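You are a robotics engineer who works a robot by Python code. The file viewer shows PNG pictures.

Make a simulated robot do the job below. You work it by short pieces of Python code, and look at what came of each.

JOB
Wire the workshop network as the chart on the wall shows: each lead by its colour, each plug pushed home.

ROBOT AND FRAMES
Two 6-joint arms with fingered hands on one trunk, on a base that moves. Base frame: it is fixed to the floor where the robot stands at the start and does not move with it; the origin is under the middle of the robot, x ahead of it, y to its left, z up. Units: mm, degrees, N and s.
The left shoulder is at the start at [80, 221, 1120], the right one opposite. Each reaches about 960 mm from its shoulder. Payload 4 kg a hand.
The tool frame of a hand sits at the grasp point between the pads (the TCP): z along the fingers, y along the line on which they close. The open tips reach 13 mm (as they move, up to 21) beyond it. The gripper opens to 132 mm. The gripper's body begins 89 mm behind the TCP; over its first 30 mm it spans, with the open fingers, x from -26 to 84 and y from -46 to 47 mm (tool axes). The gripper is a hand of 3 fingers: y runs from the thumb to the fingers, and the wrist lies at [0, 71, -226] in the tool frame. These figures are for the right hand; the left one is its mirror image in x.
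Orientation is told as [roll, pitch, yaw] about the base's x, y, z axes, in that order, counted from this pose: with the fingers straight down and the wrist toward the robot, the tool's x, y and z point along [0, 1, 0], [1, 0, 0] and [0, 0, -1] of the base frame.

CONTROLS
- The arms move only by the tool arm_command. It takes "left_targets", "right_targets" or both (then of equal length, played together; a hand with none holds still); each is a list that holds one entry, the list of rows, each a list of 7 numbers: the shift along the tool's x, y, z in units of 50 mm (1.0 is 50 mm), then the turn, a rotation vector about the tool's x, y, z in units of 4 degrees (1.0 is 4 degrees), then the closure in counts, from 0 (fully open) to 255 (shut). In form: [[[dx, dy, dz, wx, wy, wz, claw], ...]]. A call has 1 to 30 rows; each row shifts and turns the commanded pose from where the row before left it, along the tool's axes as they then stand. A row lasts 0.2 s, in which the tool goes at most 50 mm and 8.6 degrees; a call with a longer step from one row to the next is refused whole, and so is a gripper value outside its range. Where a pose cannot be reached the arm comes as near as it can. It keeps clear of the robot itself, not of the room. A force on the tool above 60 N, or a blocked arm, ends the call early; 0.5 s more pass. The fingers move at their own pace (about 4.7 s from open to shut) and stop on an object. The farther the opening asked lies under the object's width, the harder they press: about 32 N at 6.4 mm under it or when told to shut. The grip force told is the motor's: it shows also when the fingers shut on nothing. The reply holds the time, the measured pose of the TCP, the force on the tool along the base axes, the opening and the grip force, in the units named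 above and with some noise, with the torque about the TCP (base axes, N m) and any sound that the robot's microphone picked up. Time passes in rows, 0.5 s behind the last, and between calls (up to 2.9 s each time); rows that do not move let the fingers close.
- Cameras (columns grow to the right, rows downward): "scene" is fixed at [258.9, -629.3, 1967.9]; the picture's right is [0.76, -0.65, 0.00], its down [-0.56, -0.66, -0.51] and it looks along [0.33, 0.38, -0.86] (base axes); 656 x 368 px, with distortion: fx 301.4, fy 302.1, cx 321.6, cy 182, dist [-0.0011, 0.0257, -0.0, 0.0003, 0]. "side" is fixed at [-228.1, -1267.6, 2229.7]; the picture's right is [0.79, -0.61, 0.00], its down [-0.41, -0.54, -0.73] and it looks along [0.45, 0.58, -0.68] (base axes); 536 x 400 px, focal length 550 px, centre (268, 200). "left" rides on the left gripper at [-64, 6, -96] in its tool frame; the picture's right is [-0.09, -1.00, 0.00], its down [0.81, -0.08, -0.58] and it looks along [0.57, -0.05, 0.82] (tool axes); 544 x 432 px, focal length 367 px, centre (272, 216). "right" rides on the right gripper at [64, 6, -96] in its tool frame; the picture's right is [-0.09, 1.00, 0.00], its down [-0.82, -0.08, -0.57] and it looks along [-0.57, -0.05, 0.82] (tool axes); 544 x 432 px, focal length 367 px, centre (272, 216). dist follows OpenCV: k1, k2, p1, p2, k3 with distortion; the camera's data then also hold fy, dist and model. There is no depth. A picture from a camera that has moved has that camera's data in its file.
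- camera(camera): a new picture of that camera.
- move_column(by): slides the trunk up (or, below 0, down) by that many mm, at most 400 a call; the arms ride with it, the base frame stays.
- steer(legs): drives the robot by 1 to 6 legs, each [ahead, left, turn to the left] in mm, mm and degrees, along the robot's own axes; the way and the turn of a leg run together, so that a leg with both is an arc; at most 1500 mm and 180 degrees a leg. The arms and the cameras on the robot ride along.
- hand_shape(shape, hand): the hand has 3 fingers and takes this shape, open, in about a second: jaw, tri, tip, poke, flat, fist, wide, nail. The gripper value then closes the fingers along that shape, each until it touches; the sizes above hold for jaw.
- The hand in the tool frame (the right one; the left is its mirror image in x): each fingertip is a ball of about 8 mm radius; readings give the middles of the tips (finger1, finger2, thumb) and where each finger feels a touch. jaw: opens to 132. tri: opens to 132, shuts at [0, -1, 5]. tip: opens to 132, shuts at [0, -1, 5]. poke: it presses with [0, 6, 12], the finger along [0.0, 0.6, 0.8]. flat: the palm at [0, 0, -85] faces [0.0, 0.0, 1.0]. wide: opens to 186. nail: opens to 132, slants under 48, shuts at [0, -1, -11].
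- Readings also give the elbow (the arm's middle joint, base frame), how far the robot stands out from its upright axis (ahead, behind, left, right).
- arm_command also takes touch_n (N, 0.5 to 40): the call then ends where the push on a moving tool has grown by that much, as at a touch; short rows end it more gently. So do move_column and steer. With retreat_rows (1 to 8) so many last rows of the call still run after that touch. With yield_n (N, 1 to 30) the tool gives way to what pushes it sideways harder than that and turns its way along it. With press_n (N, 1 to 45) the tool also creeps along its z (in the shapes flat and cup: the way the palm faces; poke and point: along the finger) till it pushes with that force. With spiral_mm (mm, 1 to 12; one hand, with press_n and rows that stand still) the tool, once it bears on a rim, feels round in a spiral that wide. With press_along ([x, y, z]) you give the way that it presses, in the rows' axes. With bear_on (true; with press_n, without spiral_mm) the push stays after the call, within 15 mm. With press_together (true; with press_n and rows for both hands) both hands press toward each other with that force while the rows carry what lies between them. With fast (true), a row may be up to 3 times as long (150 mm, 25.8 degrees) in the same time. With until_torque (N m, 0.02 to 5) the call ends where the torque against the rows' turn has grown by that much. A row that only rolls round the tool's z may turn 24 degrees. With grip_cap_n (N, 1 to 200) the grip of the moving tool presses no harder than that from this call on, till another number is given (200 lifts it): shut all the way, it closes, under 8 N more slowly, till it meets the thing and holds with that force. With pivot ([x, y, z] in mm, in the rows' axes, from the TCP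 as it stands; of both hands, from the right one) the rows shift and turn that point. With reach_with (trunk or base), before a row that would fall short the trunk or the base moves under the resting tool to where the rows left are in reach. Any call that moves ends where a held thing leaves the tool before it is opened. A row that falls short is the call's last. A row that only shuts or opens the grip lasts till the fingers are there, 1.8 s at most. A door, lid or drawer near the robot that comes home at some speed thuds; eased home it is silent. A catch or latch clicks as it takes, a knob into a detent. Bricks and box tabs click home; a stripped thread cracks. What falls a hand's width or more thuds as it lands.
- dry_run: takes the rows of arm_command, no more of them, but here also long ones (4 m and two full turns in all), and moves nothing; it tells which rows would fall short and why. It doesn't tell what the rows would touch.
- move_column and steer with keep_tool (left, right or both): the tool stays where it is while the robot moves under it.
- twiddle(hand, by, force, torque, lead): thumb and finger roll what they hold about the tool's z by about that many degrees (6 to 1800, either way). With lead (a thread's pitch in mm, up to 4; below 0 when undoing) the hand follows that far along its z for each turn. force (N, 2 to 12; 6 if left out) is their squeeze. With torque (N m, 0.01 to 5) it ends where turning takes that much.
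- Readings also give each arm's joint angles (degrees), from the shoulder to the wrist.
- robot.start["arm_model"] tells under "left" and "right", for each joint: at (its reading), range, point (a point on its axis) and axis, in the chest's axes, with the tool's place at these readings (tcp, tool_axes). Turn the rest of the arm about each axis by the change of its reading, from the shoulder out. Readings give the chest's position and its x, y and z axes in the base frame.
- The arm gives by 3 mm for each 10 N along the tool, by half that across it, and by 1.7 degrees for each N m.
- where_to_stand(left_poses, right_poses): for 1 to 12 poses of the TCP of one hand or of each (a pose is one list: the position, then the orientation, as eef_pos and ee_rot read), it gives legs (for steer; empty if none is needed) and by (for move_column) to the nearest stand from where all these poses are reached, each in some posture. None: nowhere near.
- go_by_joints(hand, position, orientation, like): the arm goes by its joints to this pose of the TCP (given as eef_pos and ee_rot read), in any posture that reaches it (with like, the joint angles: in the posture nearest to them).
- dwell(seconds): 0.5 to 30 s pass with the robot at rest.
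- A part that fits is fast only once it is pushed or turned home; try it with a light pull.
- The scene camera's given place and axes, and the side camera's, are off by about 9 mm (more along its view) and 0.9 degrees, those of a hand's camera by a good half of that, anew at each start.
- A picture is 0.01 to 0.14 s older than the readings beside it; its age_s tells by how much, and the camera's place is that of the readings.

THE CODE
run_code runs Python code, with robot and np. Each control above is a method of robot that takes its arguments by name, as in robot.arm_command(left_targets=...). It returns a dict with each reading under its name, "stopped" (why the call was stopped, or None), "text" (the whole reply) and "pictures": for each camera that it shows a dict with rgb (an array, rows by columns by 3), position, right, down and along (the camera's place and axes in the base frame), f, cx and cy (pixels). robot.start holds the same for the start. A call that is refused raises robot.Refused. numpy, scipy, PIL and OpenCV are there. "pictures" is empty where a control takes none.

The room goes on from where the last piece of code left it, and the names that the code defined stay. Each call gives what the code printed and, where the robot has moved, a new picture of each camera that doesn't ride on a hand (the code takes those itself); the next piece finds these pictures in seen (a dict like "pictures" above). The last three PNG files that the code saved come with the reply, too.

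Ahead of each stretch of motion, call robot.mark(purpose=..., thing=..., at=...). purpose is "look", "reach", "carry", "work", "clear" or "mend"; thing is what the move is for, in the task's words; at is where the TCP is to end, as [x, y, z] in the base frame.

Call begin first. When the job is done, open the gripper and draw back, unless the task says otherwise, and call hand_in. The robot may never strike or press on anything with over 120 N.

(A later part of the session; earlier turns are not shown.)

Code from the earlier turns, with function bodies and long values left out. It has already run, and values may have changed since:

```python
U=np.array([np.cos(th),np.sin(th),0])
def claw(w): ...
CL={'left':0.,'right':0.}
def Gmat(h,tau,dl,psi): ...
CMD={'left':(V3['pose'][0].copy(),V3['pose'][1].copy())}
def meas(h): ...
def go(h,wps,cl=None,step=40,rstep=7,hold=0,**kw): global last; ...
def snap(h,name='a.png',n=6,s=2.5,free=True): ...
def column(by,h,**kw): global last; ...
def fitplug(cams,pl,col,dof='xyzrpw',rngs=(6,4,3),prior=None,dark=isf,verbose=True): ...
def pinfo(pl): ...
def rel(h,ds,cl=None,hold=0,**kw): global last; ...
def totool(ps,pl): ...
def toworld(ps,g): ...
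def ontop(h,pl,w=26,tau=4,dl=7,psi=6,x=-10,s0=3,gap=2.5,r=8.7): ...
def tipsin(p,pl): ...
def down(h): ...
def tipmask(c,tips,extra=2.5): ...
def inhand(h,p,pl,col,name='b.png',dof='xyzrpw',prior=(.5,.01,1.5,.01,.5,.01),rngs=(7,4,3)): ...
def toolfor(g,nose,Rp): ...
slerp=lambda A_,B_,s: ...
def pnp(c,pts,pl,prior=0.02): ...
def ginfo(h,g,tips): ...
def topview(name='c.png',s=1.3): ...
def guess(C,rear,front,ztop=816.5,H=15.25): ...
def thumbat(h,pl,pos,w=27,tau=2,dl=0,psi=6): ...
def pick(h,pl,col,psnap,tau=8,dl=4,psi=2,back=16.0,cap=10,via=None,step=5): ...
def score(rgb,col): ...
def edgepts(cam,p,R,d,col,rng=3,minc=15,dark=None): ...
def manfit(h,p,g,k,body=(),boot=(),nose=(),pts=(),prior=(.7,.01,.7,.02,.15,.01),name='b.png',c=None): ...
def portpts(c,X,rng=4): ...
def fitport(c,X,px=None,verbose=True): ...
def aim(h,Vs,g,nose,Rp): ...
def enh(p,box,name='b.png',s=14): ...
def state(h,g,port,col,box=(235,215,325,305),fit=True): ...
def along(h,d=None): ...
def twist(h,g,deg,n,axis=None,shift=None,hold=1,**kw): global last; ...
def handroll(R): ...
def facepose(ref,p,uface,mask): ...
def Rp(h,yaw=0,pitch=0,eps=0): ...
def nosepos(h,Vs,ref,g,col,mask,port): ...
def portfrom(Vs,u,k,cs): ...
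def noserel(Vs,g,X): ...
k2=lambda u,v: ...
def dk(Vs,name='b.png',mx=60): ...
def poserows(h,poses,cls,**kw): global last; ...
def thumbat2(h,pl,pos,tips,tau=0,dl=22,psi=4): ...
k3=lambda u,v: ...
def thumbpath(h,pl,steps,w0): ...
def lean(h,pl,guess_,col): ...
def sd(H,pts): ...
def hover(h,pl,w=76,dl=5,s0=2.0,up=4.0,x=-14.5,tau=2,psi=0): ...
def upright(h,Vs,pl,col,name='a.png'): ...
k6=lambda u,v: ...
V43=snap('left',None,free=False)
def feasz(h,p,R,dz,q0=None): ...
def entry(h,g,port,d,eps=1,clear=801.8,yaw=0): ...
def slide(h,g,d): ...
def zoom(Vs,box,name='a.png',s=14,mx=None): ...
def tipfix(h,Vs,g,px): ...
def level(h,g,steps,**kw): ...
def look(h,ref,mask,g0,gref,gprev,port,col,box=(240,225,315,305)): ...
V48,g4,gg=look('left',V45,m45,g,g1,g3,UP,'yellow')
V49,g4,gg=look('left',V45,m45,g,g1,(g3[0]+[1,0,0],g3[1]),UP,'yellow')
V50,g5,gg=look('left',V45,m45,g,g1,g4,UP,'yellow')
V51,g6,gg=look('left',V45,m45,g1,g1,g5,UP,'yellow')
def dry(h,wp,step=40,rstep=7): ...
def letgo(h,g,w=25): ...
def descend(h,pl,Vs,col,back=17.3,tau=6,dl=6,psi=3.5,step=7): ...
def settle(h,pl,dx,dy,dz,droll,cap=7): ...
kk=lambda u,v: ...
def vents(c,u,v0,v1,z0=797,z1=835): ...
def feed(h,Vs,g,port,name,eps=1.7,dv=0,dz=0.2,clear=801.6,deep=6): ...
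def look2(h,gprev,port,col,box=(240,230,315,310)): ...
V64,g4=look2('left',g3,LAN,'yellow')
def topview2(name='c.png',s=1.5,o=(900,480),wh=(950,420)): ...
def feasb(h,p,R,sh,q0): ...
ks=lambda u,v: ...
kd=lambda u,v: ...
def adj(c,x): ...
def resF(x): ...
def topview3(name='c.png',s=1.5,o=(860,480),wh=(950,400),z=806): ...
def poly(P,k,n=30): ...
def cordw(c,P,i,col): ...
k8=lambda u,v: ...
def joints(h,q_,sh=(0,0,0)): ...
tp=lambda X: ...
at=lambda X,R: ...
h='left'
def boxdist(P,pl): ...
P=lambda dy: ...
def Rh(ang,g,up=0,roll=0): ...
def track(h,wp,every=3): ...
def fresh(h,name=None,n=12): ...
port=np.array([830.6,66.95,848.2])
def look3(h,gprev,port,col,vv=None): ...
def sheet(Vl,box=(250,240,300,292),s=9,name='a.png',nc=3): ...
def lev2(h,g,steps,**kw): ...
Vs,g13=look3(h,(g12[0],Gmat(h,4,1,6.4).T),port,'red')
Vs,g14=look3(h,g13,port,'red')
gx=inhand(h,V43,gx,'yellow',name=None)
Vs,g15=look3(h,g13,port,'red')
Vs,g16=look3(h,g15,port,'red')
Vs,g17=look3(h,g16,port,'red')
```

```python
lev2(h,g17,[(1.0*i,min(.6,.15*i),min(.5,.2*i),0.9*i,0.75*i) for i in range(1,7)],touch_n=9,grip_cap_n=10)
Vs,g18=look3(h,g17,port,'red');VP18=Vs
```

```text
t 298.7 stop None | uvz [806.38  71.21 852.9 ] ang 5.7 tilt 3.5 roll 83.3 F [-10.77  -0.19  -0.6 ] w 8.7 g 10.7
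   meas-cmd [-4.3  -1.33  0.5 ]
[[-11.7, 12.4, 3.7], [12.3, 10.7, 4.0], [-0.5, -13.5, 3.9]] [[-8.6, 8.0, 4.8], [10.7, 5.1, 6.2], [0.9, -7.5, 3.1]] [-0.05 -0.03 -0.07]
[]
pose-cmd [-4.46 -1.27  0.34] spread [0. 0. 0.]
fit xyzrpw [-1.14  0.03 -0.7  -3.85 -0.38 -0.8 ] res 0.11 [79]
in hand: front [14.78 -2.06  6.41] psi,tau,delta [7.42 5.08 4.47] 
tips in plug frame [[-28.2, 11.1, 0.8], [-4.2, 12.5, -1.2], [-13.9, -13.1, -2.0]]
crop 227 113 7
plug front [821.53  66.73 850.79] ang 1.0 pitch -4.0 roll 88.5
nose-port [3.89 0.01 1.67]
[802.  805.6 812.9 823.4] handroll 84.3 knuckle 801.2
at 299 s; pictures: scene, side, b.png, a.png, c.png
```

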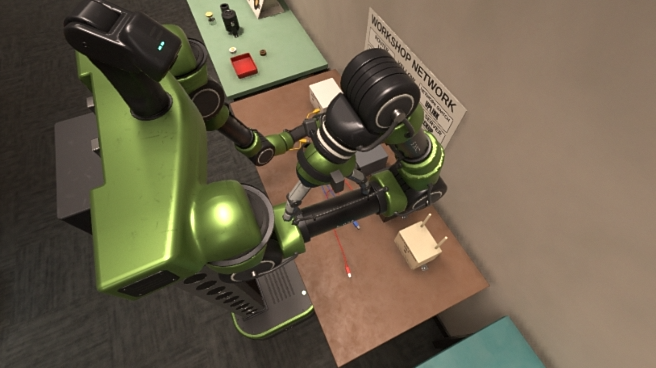

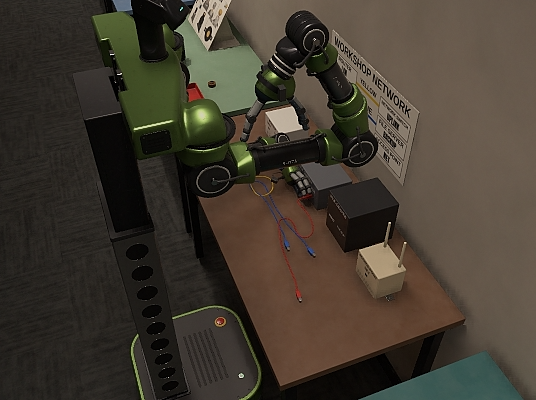

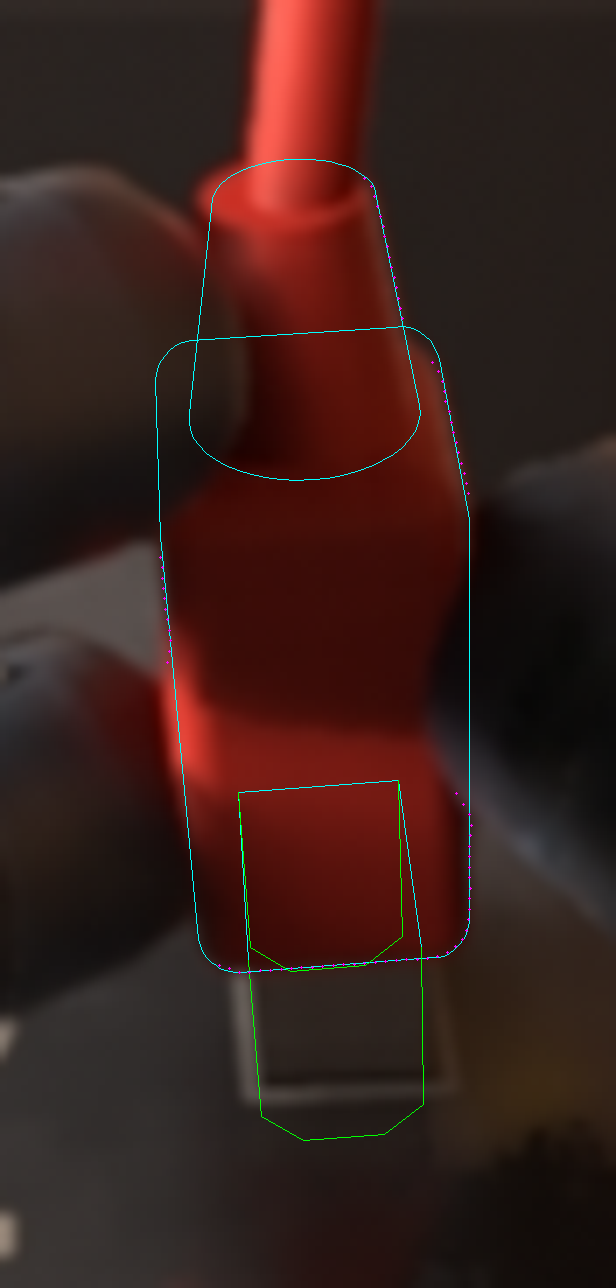

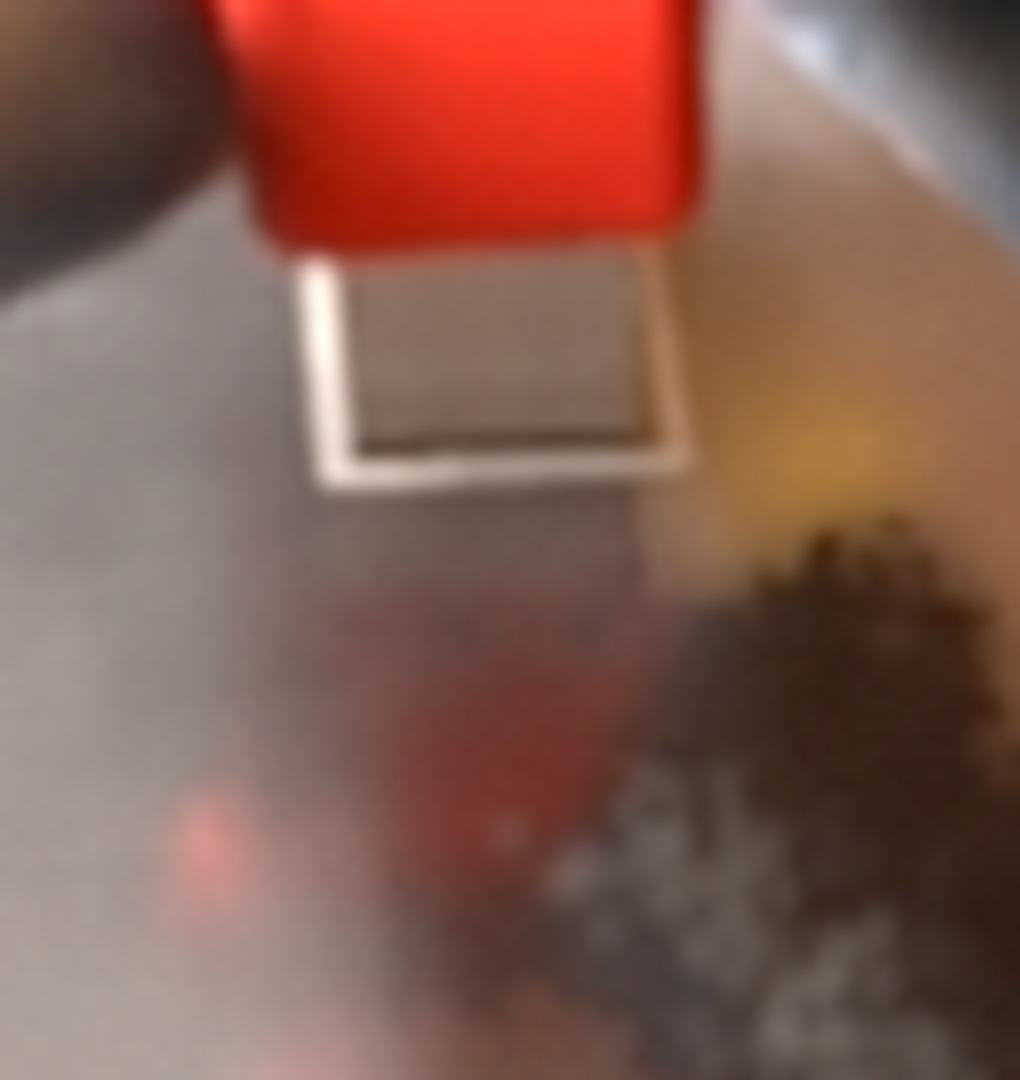

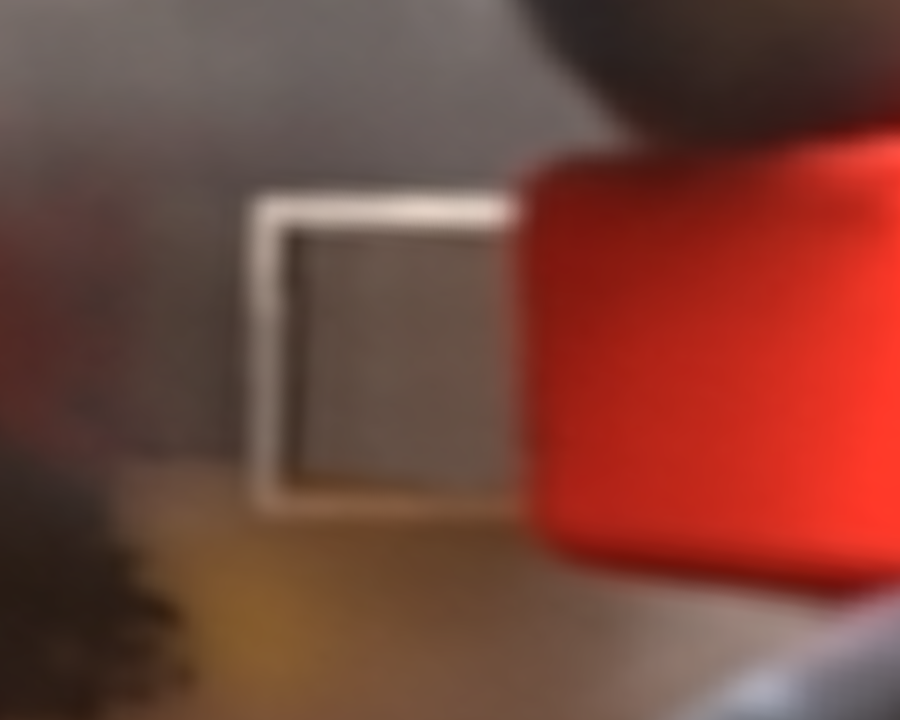

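```python
st=[(-1.5,0.1,0,1.0,.7),(-2,0.2,0,2.0,1.4),(-1.2,.3,0,2.7,1.9)]+[(-1.2+1.3*i,.3,0,2.9,2.0) for i in range(1,5)]
lev2(h,g18,st,grip_cap_n=16)
Vs,g19=look3(h,g18,port,'red');VP19=Vs
```

```text
t 300.6 stop None | uvz [805.37  71.44 850.6 ] ang 5.6 tilt 6.6 roll 80.3 F [-17.83   0.47  -0.6 ] w 8.6 g 16.3
   meas-cmd [-7.68 -1.16 -0.1 ]
[[-11.7, 12.4, 3.7], [12.3, 10.7, 4.0], [0.4, -11.8, 3.5]] [[-8.8, 7.4, 5.0], [11.1, 6.0, 5.6], [0.3, -6.2, 3.2]] [-0.13 -0.03 -0.12]
[]
pose-cmd [-6.31 -0.9   0.27] spread [0. 0. 0.]
fit xyzrpw [-0.47  0.18 -0.23 -1.83 -0.35 -0.19] res 0.17 [74]
in hand: front [14.34 -1.88  6.21] psi,tau,delta [7.77 5.18 6.34] 
tips in plug frame [[-27.7, 10.8, 1.4], [-3.8, 12.3, -0.6], [-12.8, -11.4, -2.5]]
crop 225 112 7
plug front [823.18  67.47 850.37] ang 0.5 pitch -1.2 roll 88.7
nose-port [5.57 0.63 1.89]
[800.1 815.6 827.6] handroll 82.9 knuckle 801.3
at 301 s; pictures: scene, side, b.png, a.png, c.png
```

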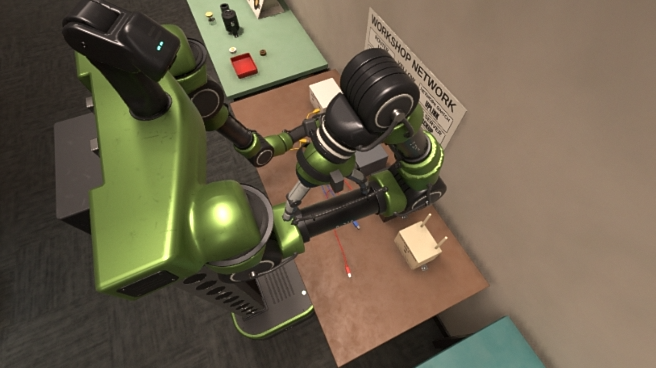

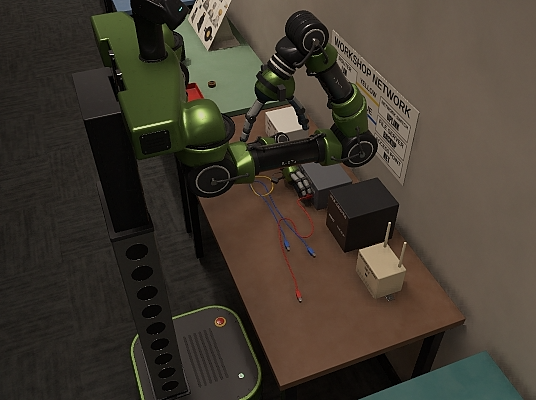

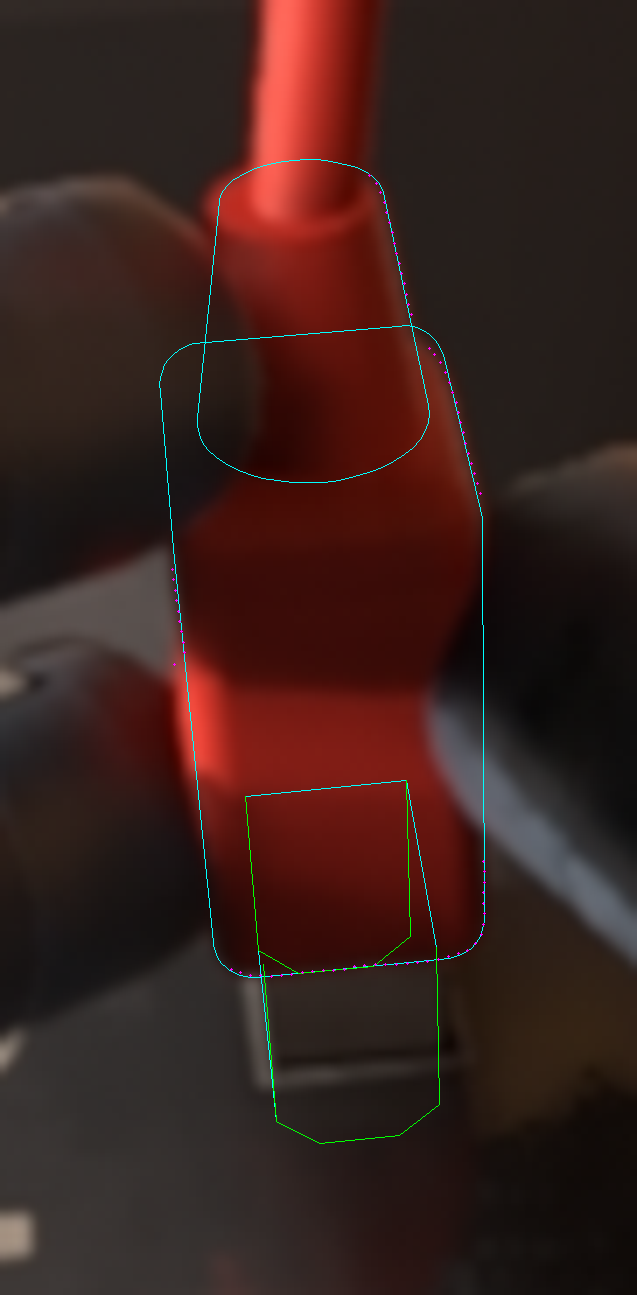

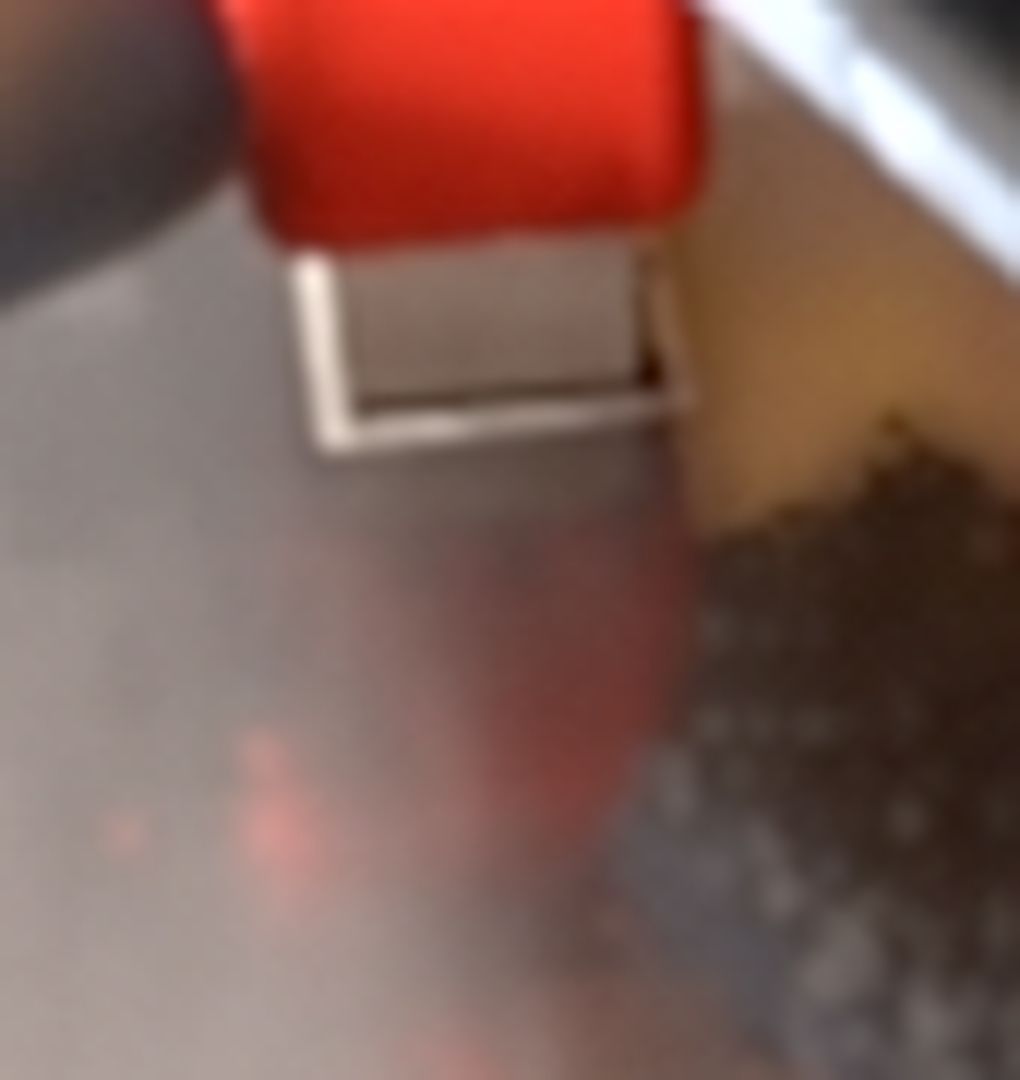

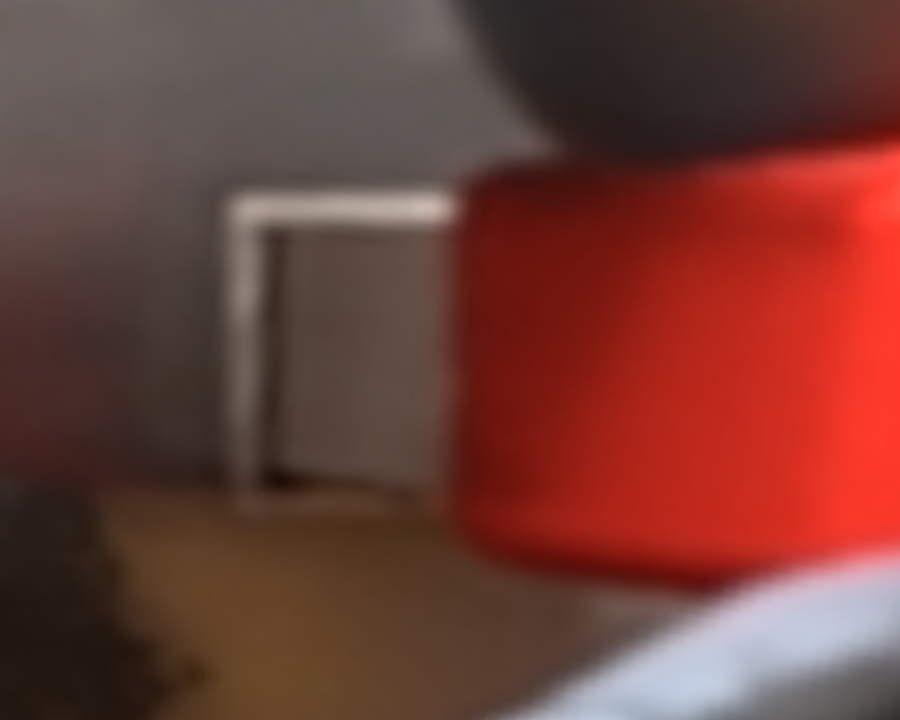

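```python
robot.mark(purpose='mend',thing='twist of the pinch on the red plug',at=[float(x) for x in CMD[h][0]-10*U])
c=claw(15)
lev2(h,g19,[(-5,0,0,0,0),(-8.6,0,0,0,.5),(-8.8,0,0,0,2.5),(-9,-.3,0,0,4.5),(-10.2,-.7,0,0,4.5)],cl=[255,255,c,c,c],grip_cap_n=8)
Vs,g20=look3(h,(np.array([17.5,-2.3,6.5]),Gmat(h,6,10,6.5).T),port,'red');VP20=Vs
```

```text
t 302.1 stop None | uvz [804.61  70.49 853.3 ] ang 5.2 tilt 7.2 roll 76.1 F [0.41 0.01 0.  ] w 14.6 g 0.0
   meas-cmd [ 0.74 -1.24  1.72]
[[-11.9, 13.7, 4.3], [12.7, 14.5, 4.7], [0.8, -16.0, 4.2]] [None, None, [0.8, -8.8, 1.2]] [ 0.03  0.02 -0.02]
[]
pose-cmd [ 1.1  -0.87  1.56] spread [0. 0. 0.]
fit xyzrpw [-1.96 -0.14 -0.3  -2.8   0.84 -2.23] res 0.42 [133]
in hand: front [15.53 -2.83  5.89] psi,tau,delta [ 8.98  4.79 12.67] 
tips in plug frame [[-29.4, 12.0, 4.4], [-5.2, 16.6, 2.9], [-12.9, -14.7, -3.3]]
crop 225 118 7
plug front [821.66  67.54 850.98] ang 0.4 pitch -1.7 roll 90.2
nose-port [4.05 0.68 2.39]
[825.9] handroll 78.1 knuckle 807.2
at 302 s; pictures: scene, side, b.png, a.png, c.png
```

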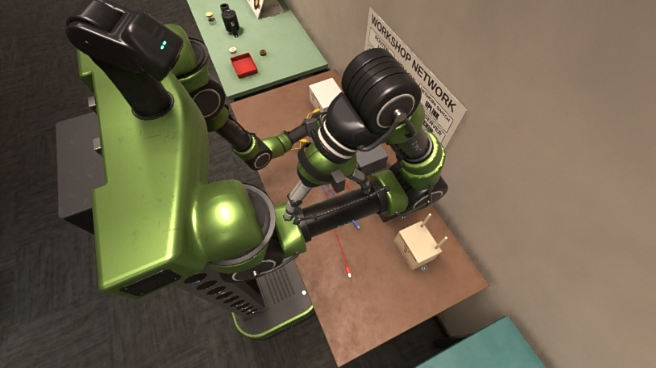

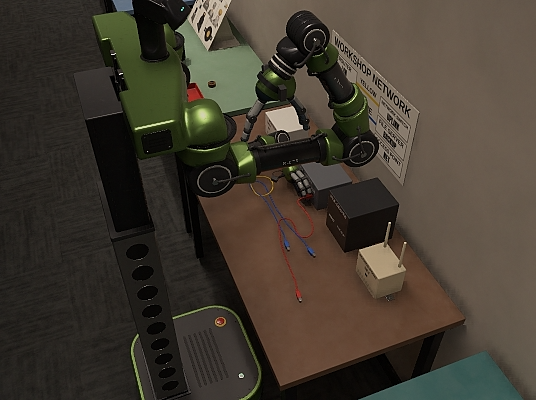

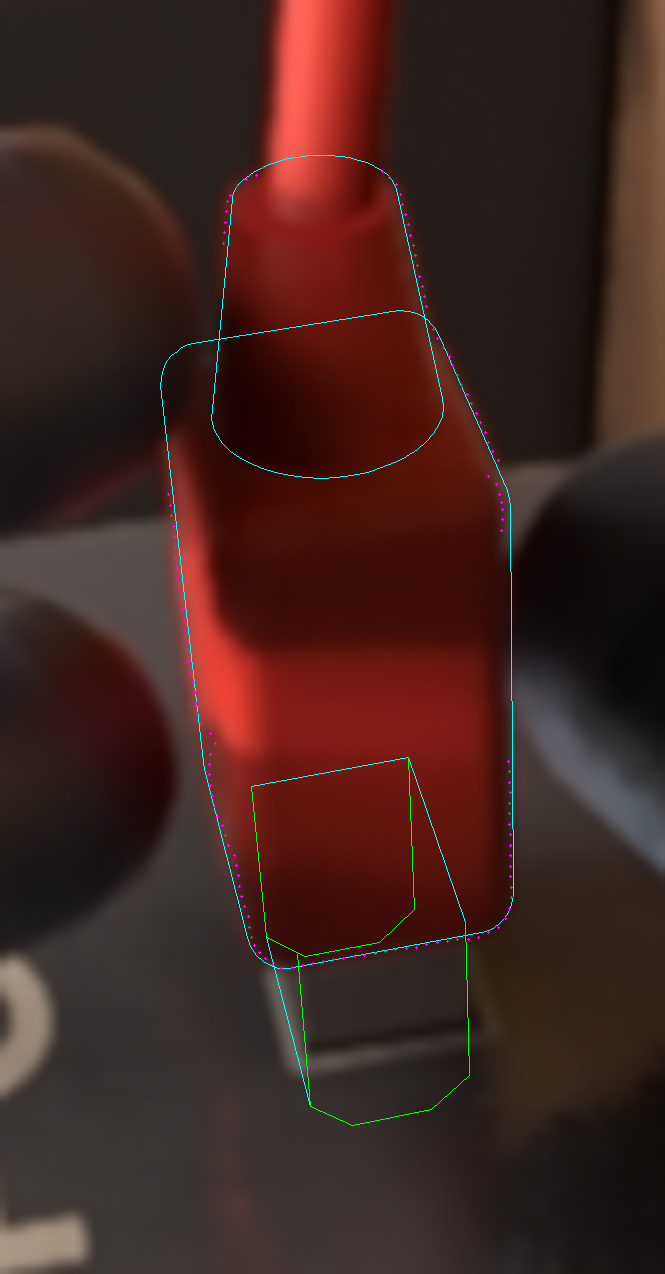

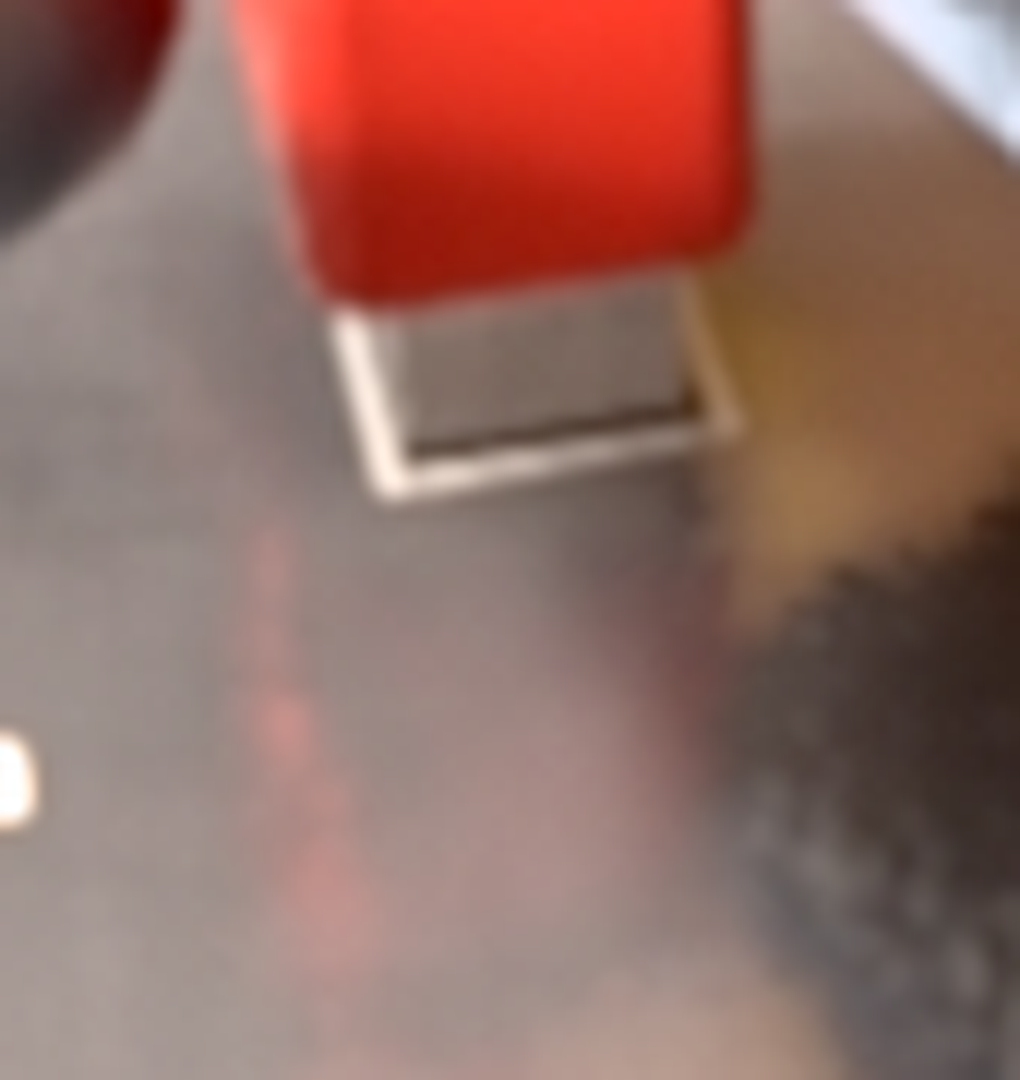

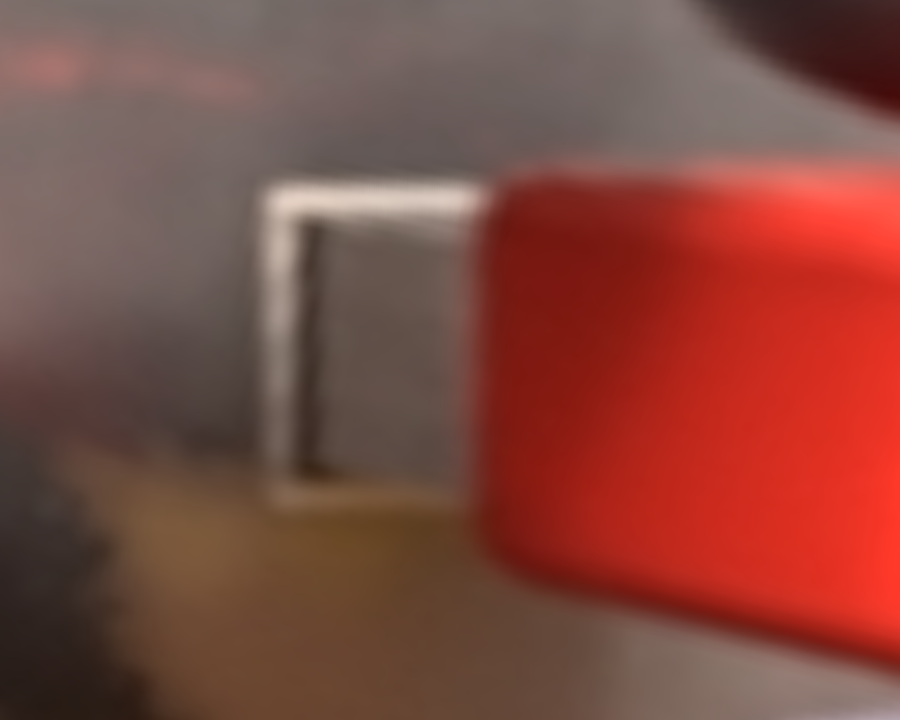

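```python
robot.mark(purpose='work',thing='red plug home into switch POE',at=[float(x) for x in CMD[h][0]+5*U])
c=CL[h]
lev2(h,g20,[(-.6,0,-1.0,0,-.5),(-1.9,.2,-1.1,-.4,-1.2),(-1.9,.2,-1.1,-.4,-1.2),(-1.9,.2,-1.1,-.4,-1.2),(-1.6,.2,-1.2,-.4,-3),(-.6,.2,-1.2,-.4,-4.6),(.8,.2,-1.2,-.4,-4.6),(2.2,.3,-1.2,-.4,-4.6)],cl=[c,c,255,255,255,255,255,255],grip_cap_n=9)
Vs,g21=look3(h,(np.array([17,-2,6.3]),Gmat(h,5,8,7).T),port,'red');VP21=Vs
```

```text
t 304.5 stop None | uvz [803.8   70.78 850.3 ] ang 6.0 tilt 6.4 roll 80.4 F [-6.08 -0.92 -0.6 ] w 9.0 g 9.0
   meas-cmd [-2.09 -1.1   0.26]
[[-12.1, 10.9, 5.5], [11.6, 10.7, 4.7], [0.0, -13.3, 4.2]] [[-11.0, 5.7, 5.9], [11.5, 6.1, 6.0], [0.9, -6.8, 2.8]] [-0.03 -0.02 -0.06]
[]
pose-cmd [-1.53 -0.47  0.32] spread [0. 0. 0.]
fit xyzrpw [ 1.25 -0.33  1.15  0.99  0.64  0.71] res 0.11 [83]
in hand: front [18.13 -2.16  7.44] psi,tau,delta [6.2  4.48 6.93] 
tips in plug frame [[-31.4, 9.9, 2.0], [-8.0, 12.3, -0.7], [-17.2, -12.6, -3.1]]
crop 228 122 7
plug front [823.93  66.94 849.38] ang 1.8 pitch 0.1 roll 89.3
nose-port [6.32 0.39 1.21]
[805.5 811.8 824.2 834.1] handroll 82.9 knuckle 800.5
at 305 s; pictures: scene, side, b.png, a.png, c.png
```

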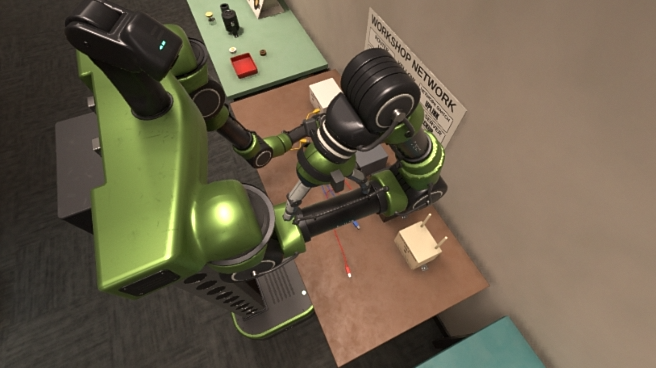

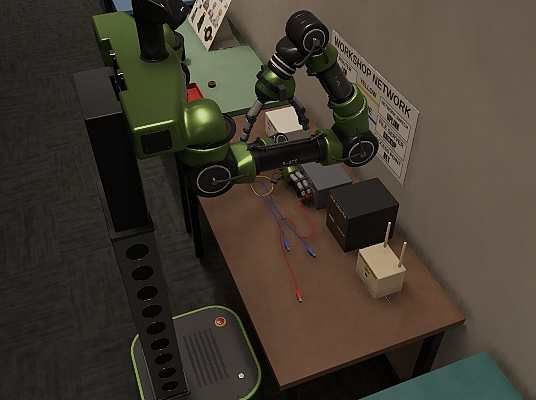

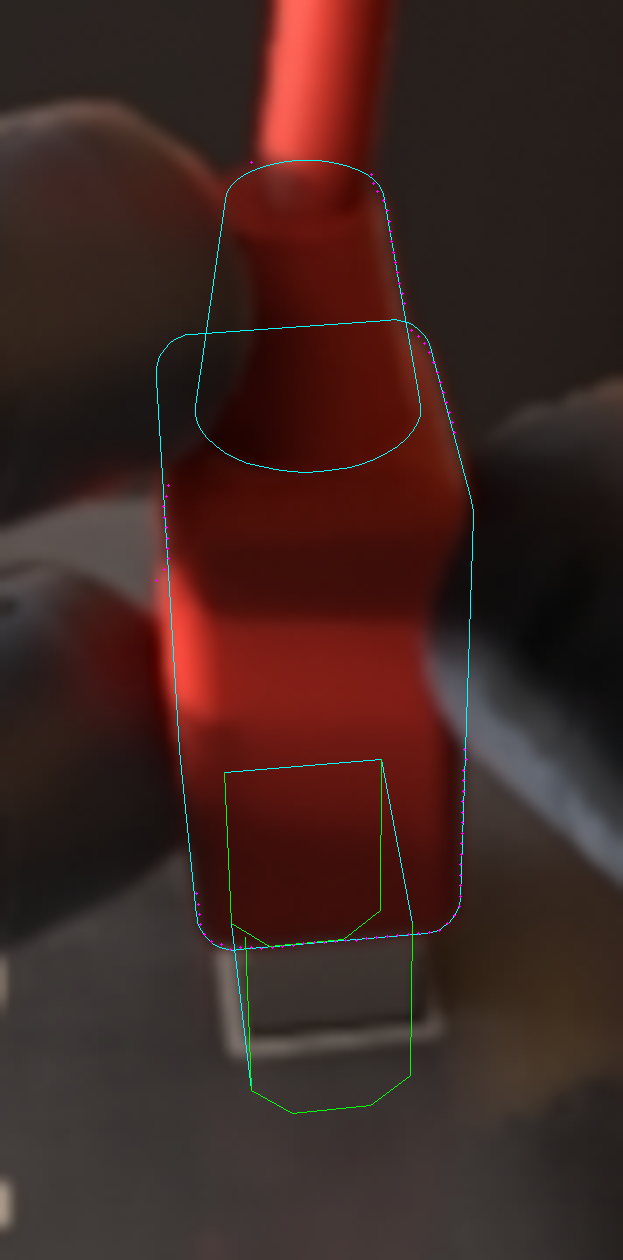

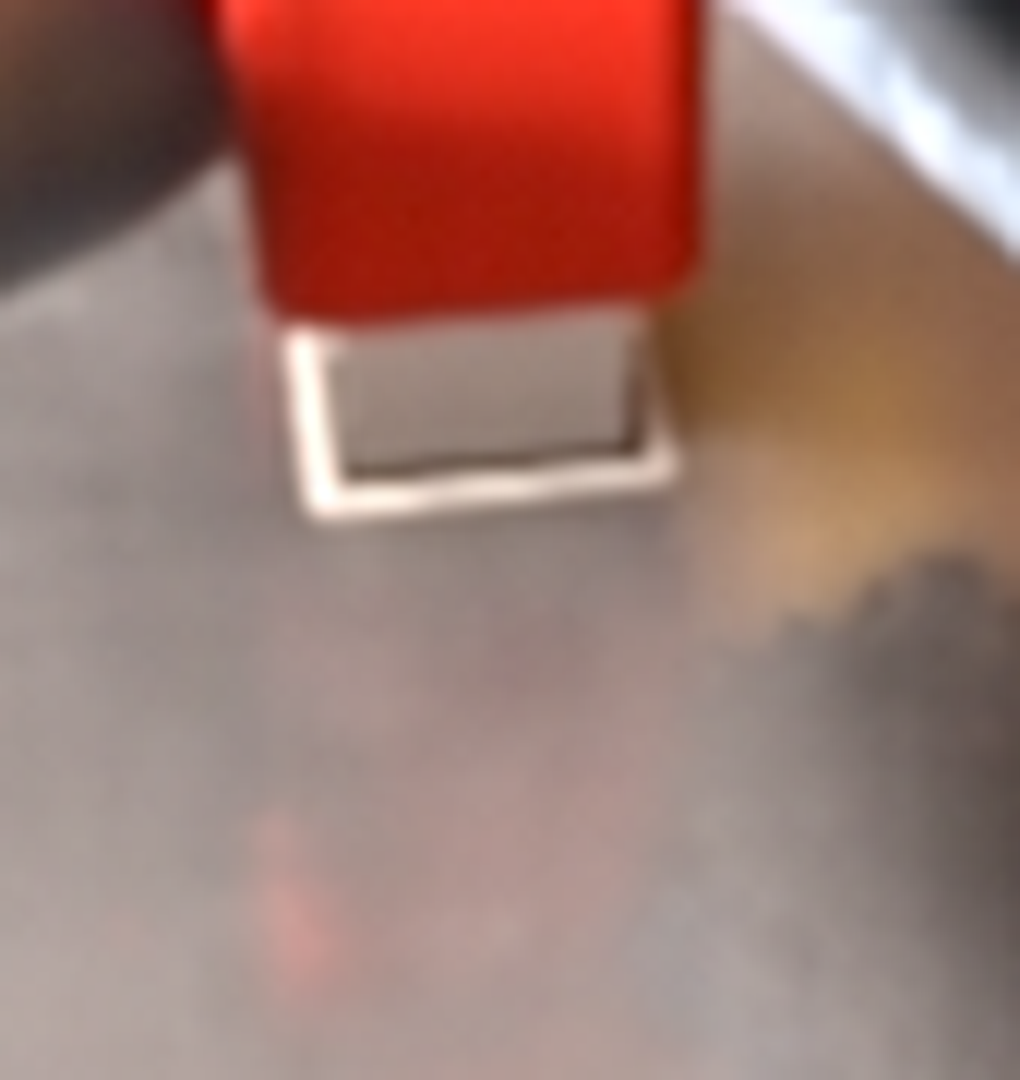

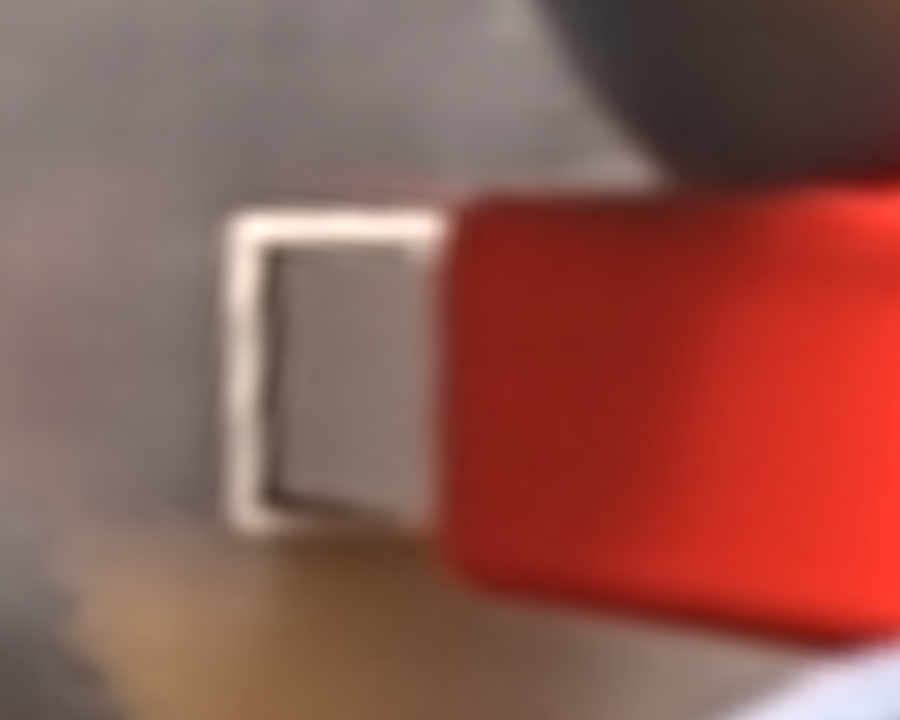

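```python
lev2(h,g21,[(1.35*i,0.1*min(i,5),0,0,0.2*min(i,4)) for i in range(1,11)],touch_n=13,grip_cap_n=15)
Vs,g22=look3(h,g21,port,'red');VP22=Vs
```

```text
t 307.2 stop stopped in row 10 (left hand): the force on the tool changed by as much as was asked; the commanded pose now lies on the row's line, as far along as the tool got | uvz [810.27  70.36 849.8 ] ang 5.7 tilt 6.3 roll 79.9 F [-8.61  2.41  1.7 ] w 10.1 g 15.3
   meas-cmd [-9.14 -1.34 -0.54]
[[-12.1, 10.9, 5.5], [11.6, 10.7, 4.7], [0.5, -11.7, 3.1]] [[-9.2, 6.0, 5.8], [11.4, 6.0, 6.3], [0.9, -5.9, 2.2]] [-0.06 -0.04 -0.07]
['heard: snap', "stopped in row 10 (left hand): the force on the tool changed by as much as was asked; the commanded pose now lies on the row's line, as far along as the tool got"]
pose-cmd [ 0.54  1.3  -0.16] spread [0. 0. 0.]
fit xyzrpw [-1.05  0.55 -0.24  1.21 -0.35  1.47] res 0.34 [54]
in hand: front [17.18 -1.2   7.09] psi,tau,delta [4.64 4.93 5.76] 
tips in plug frame [[-30.1, 9.8, 2.2], [-6.6, 11.6, -0.7], [-16.2, -11.4, -3.6]]
crop 227 120 7
plug front [829.24  67.82 849.21] ang 0.8 pitch 1.4 roll 87.4
nose-port [11.64  1.05  1.33]
[799.2 810.7 817.7 826.3 830.8] handroll 82.1 knuckle 800.2
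at 307 s; pictures: scene, side, b.png, a.png, c.png
```

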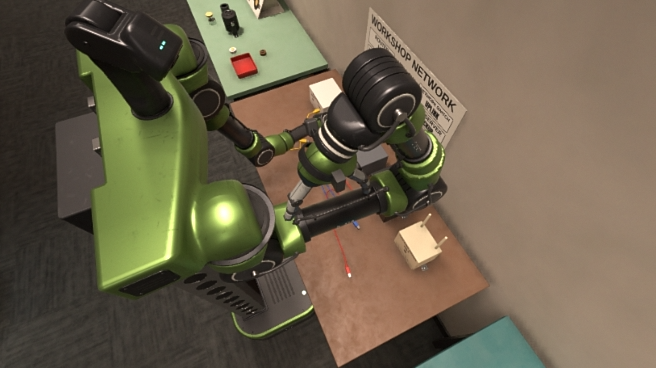

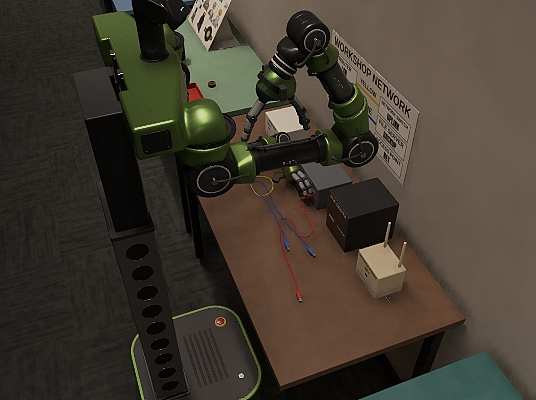

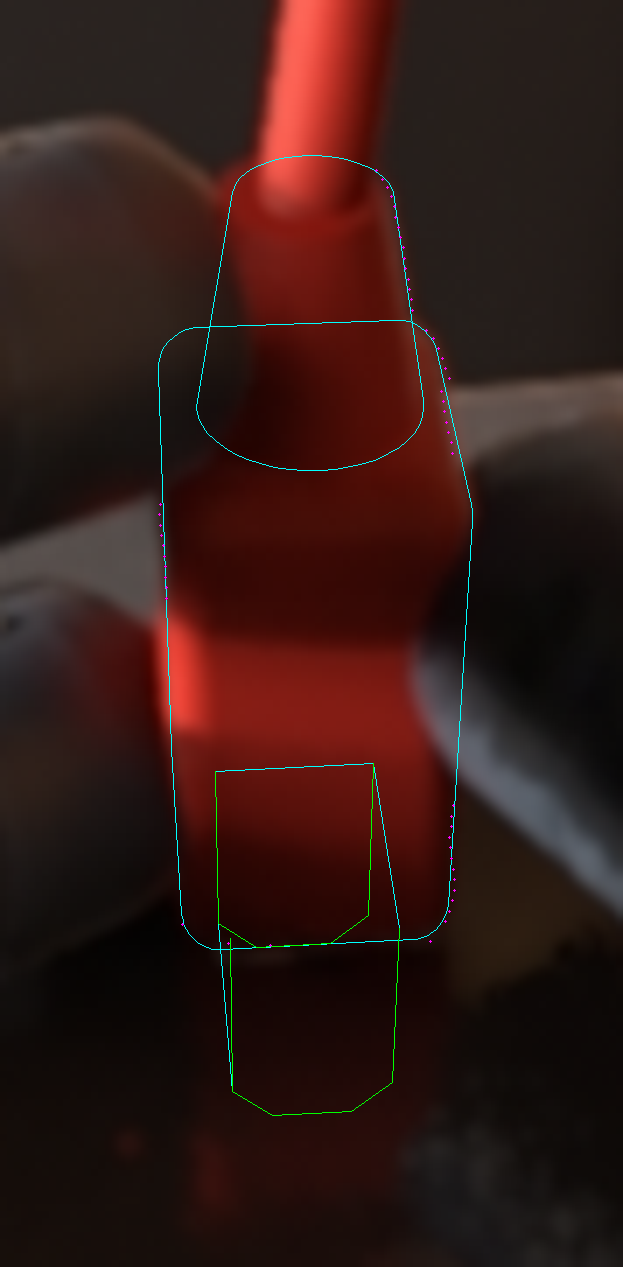

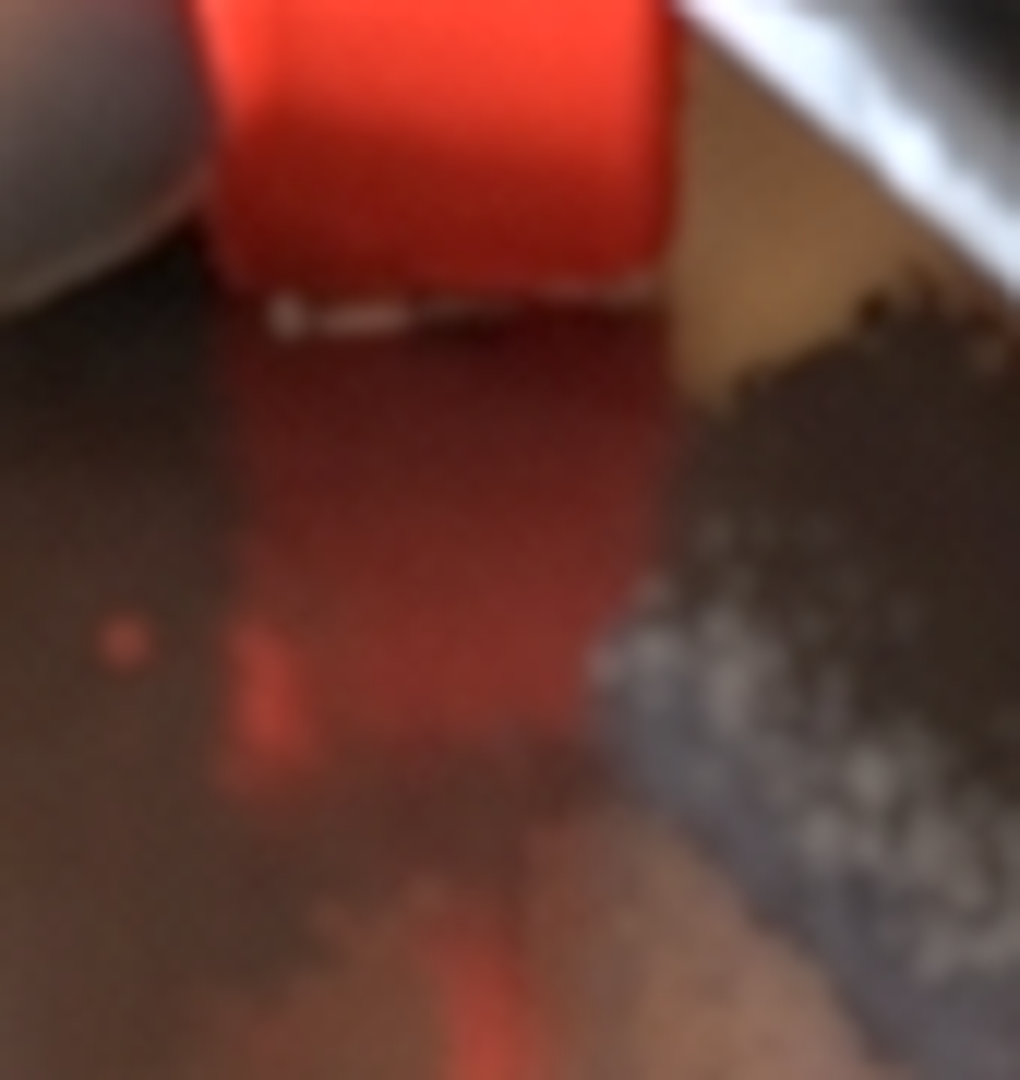

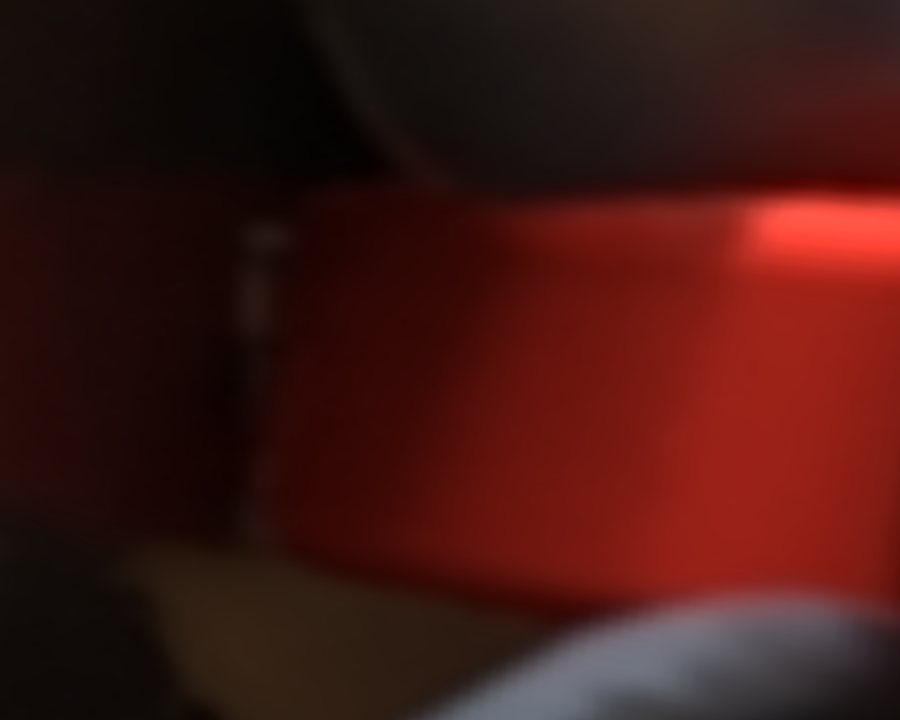

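```python
sheet([V48,V50,V51,V64,VP22,V49],box=(248,235,300,280),s=9)
```

```text
at 307 s; pictures: a.png
```

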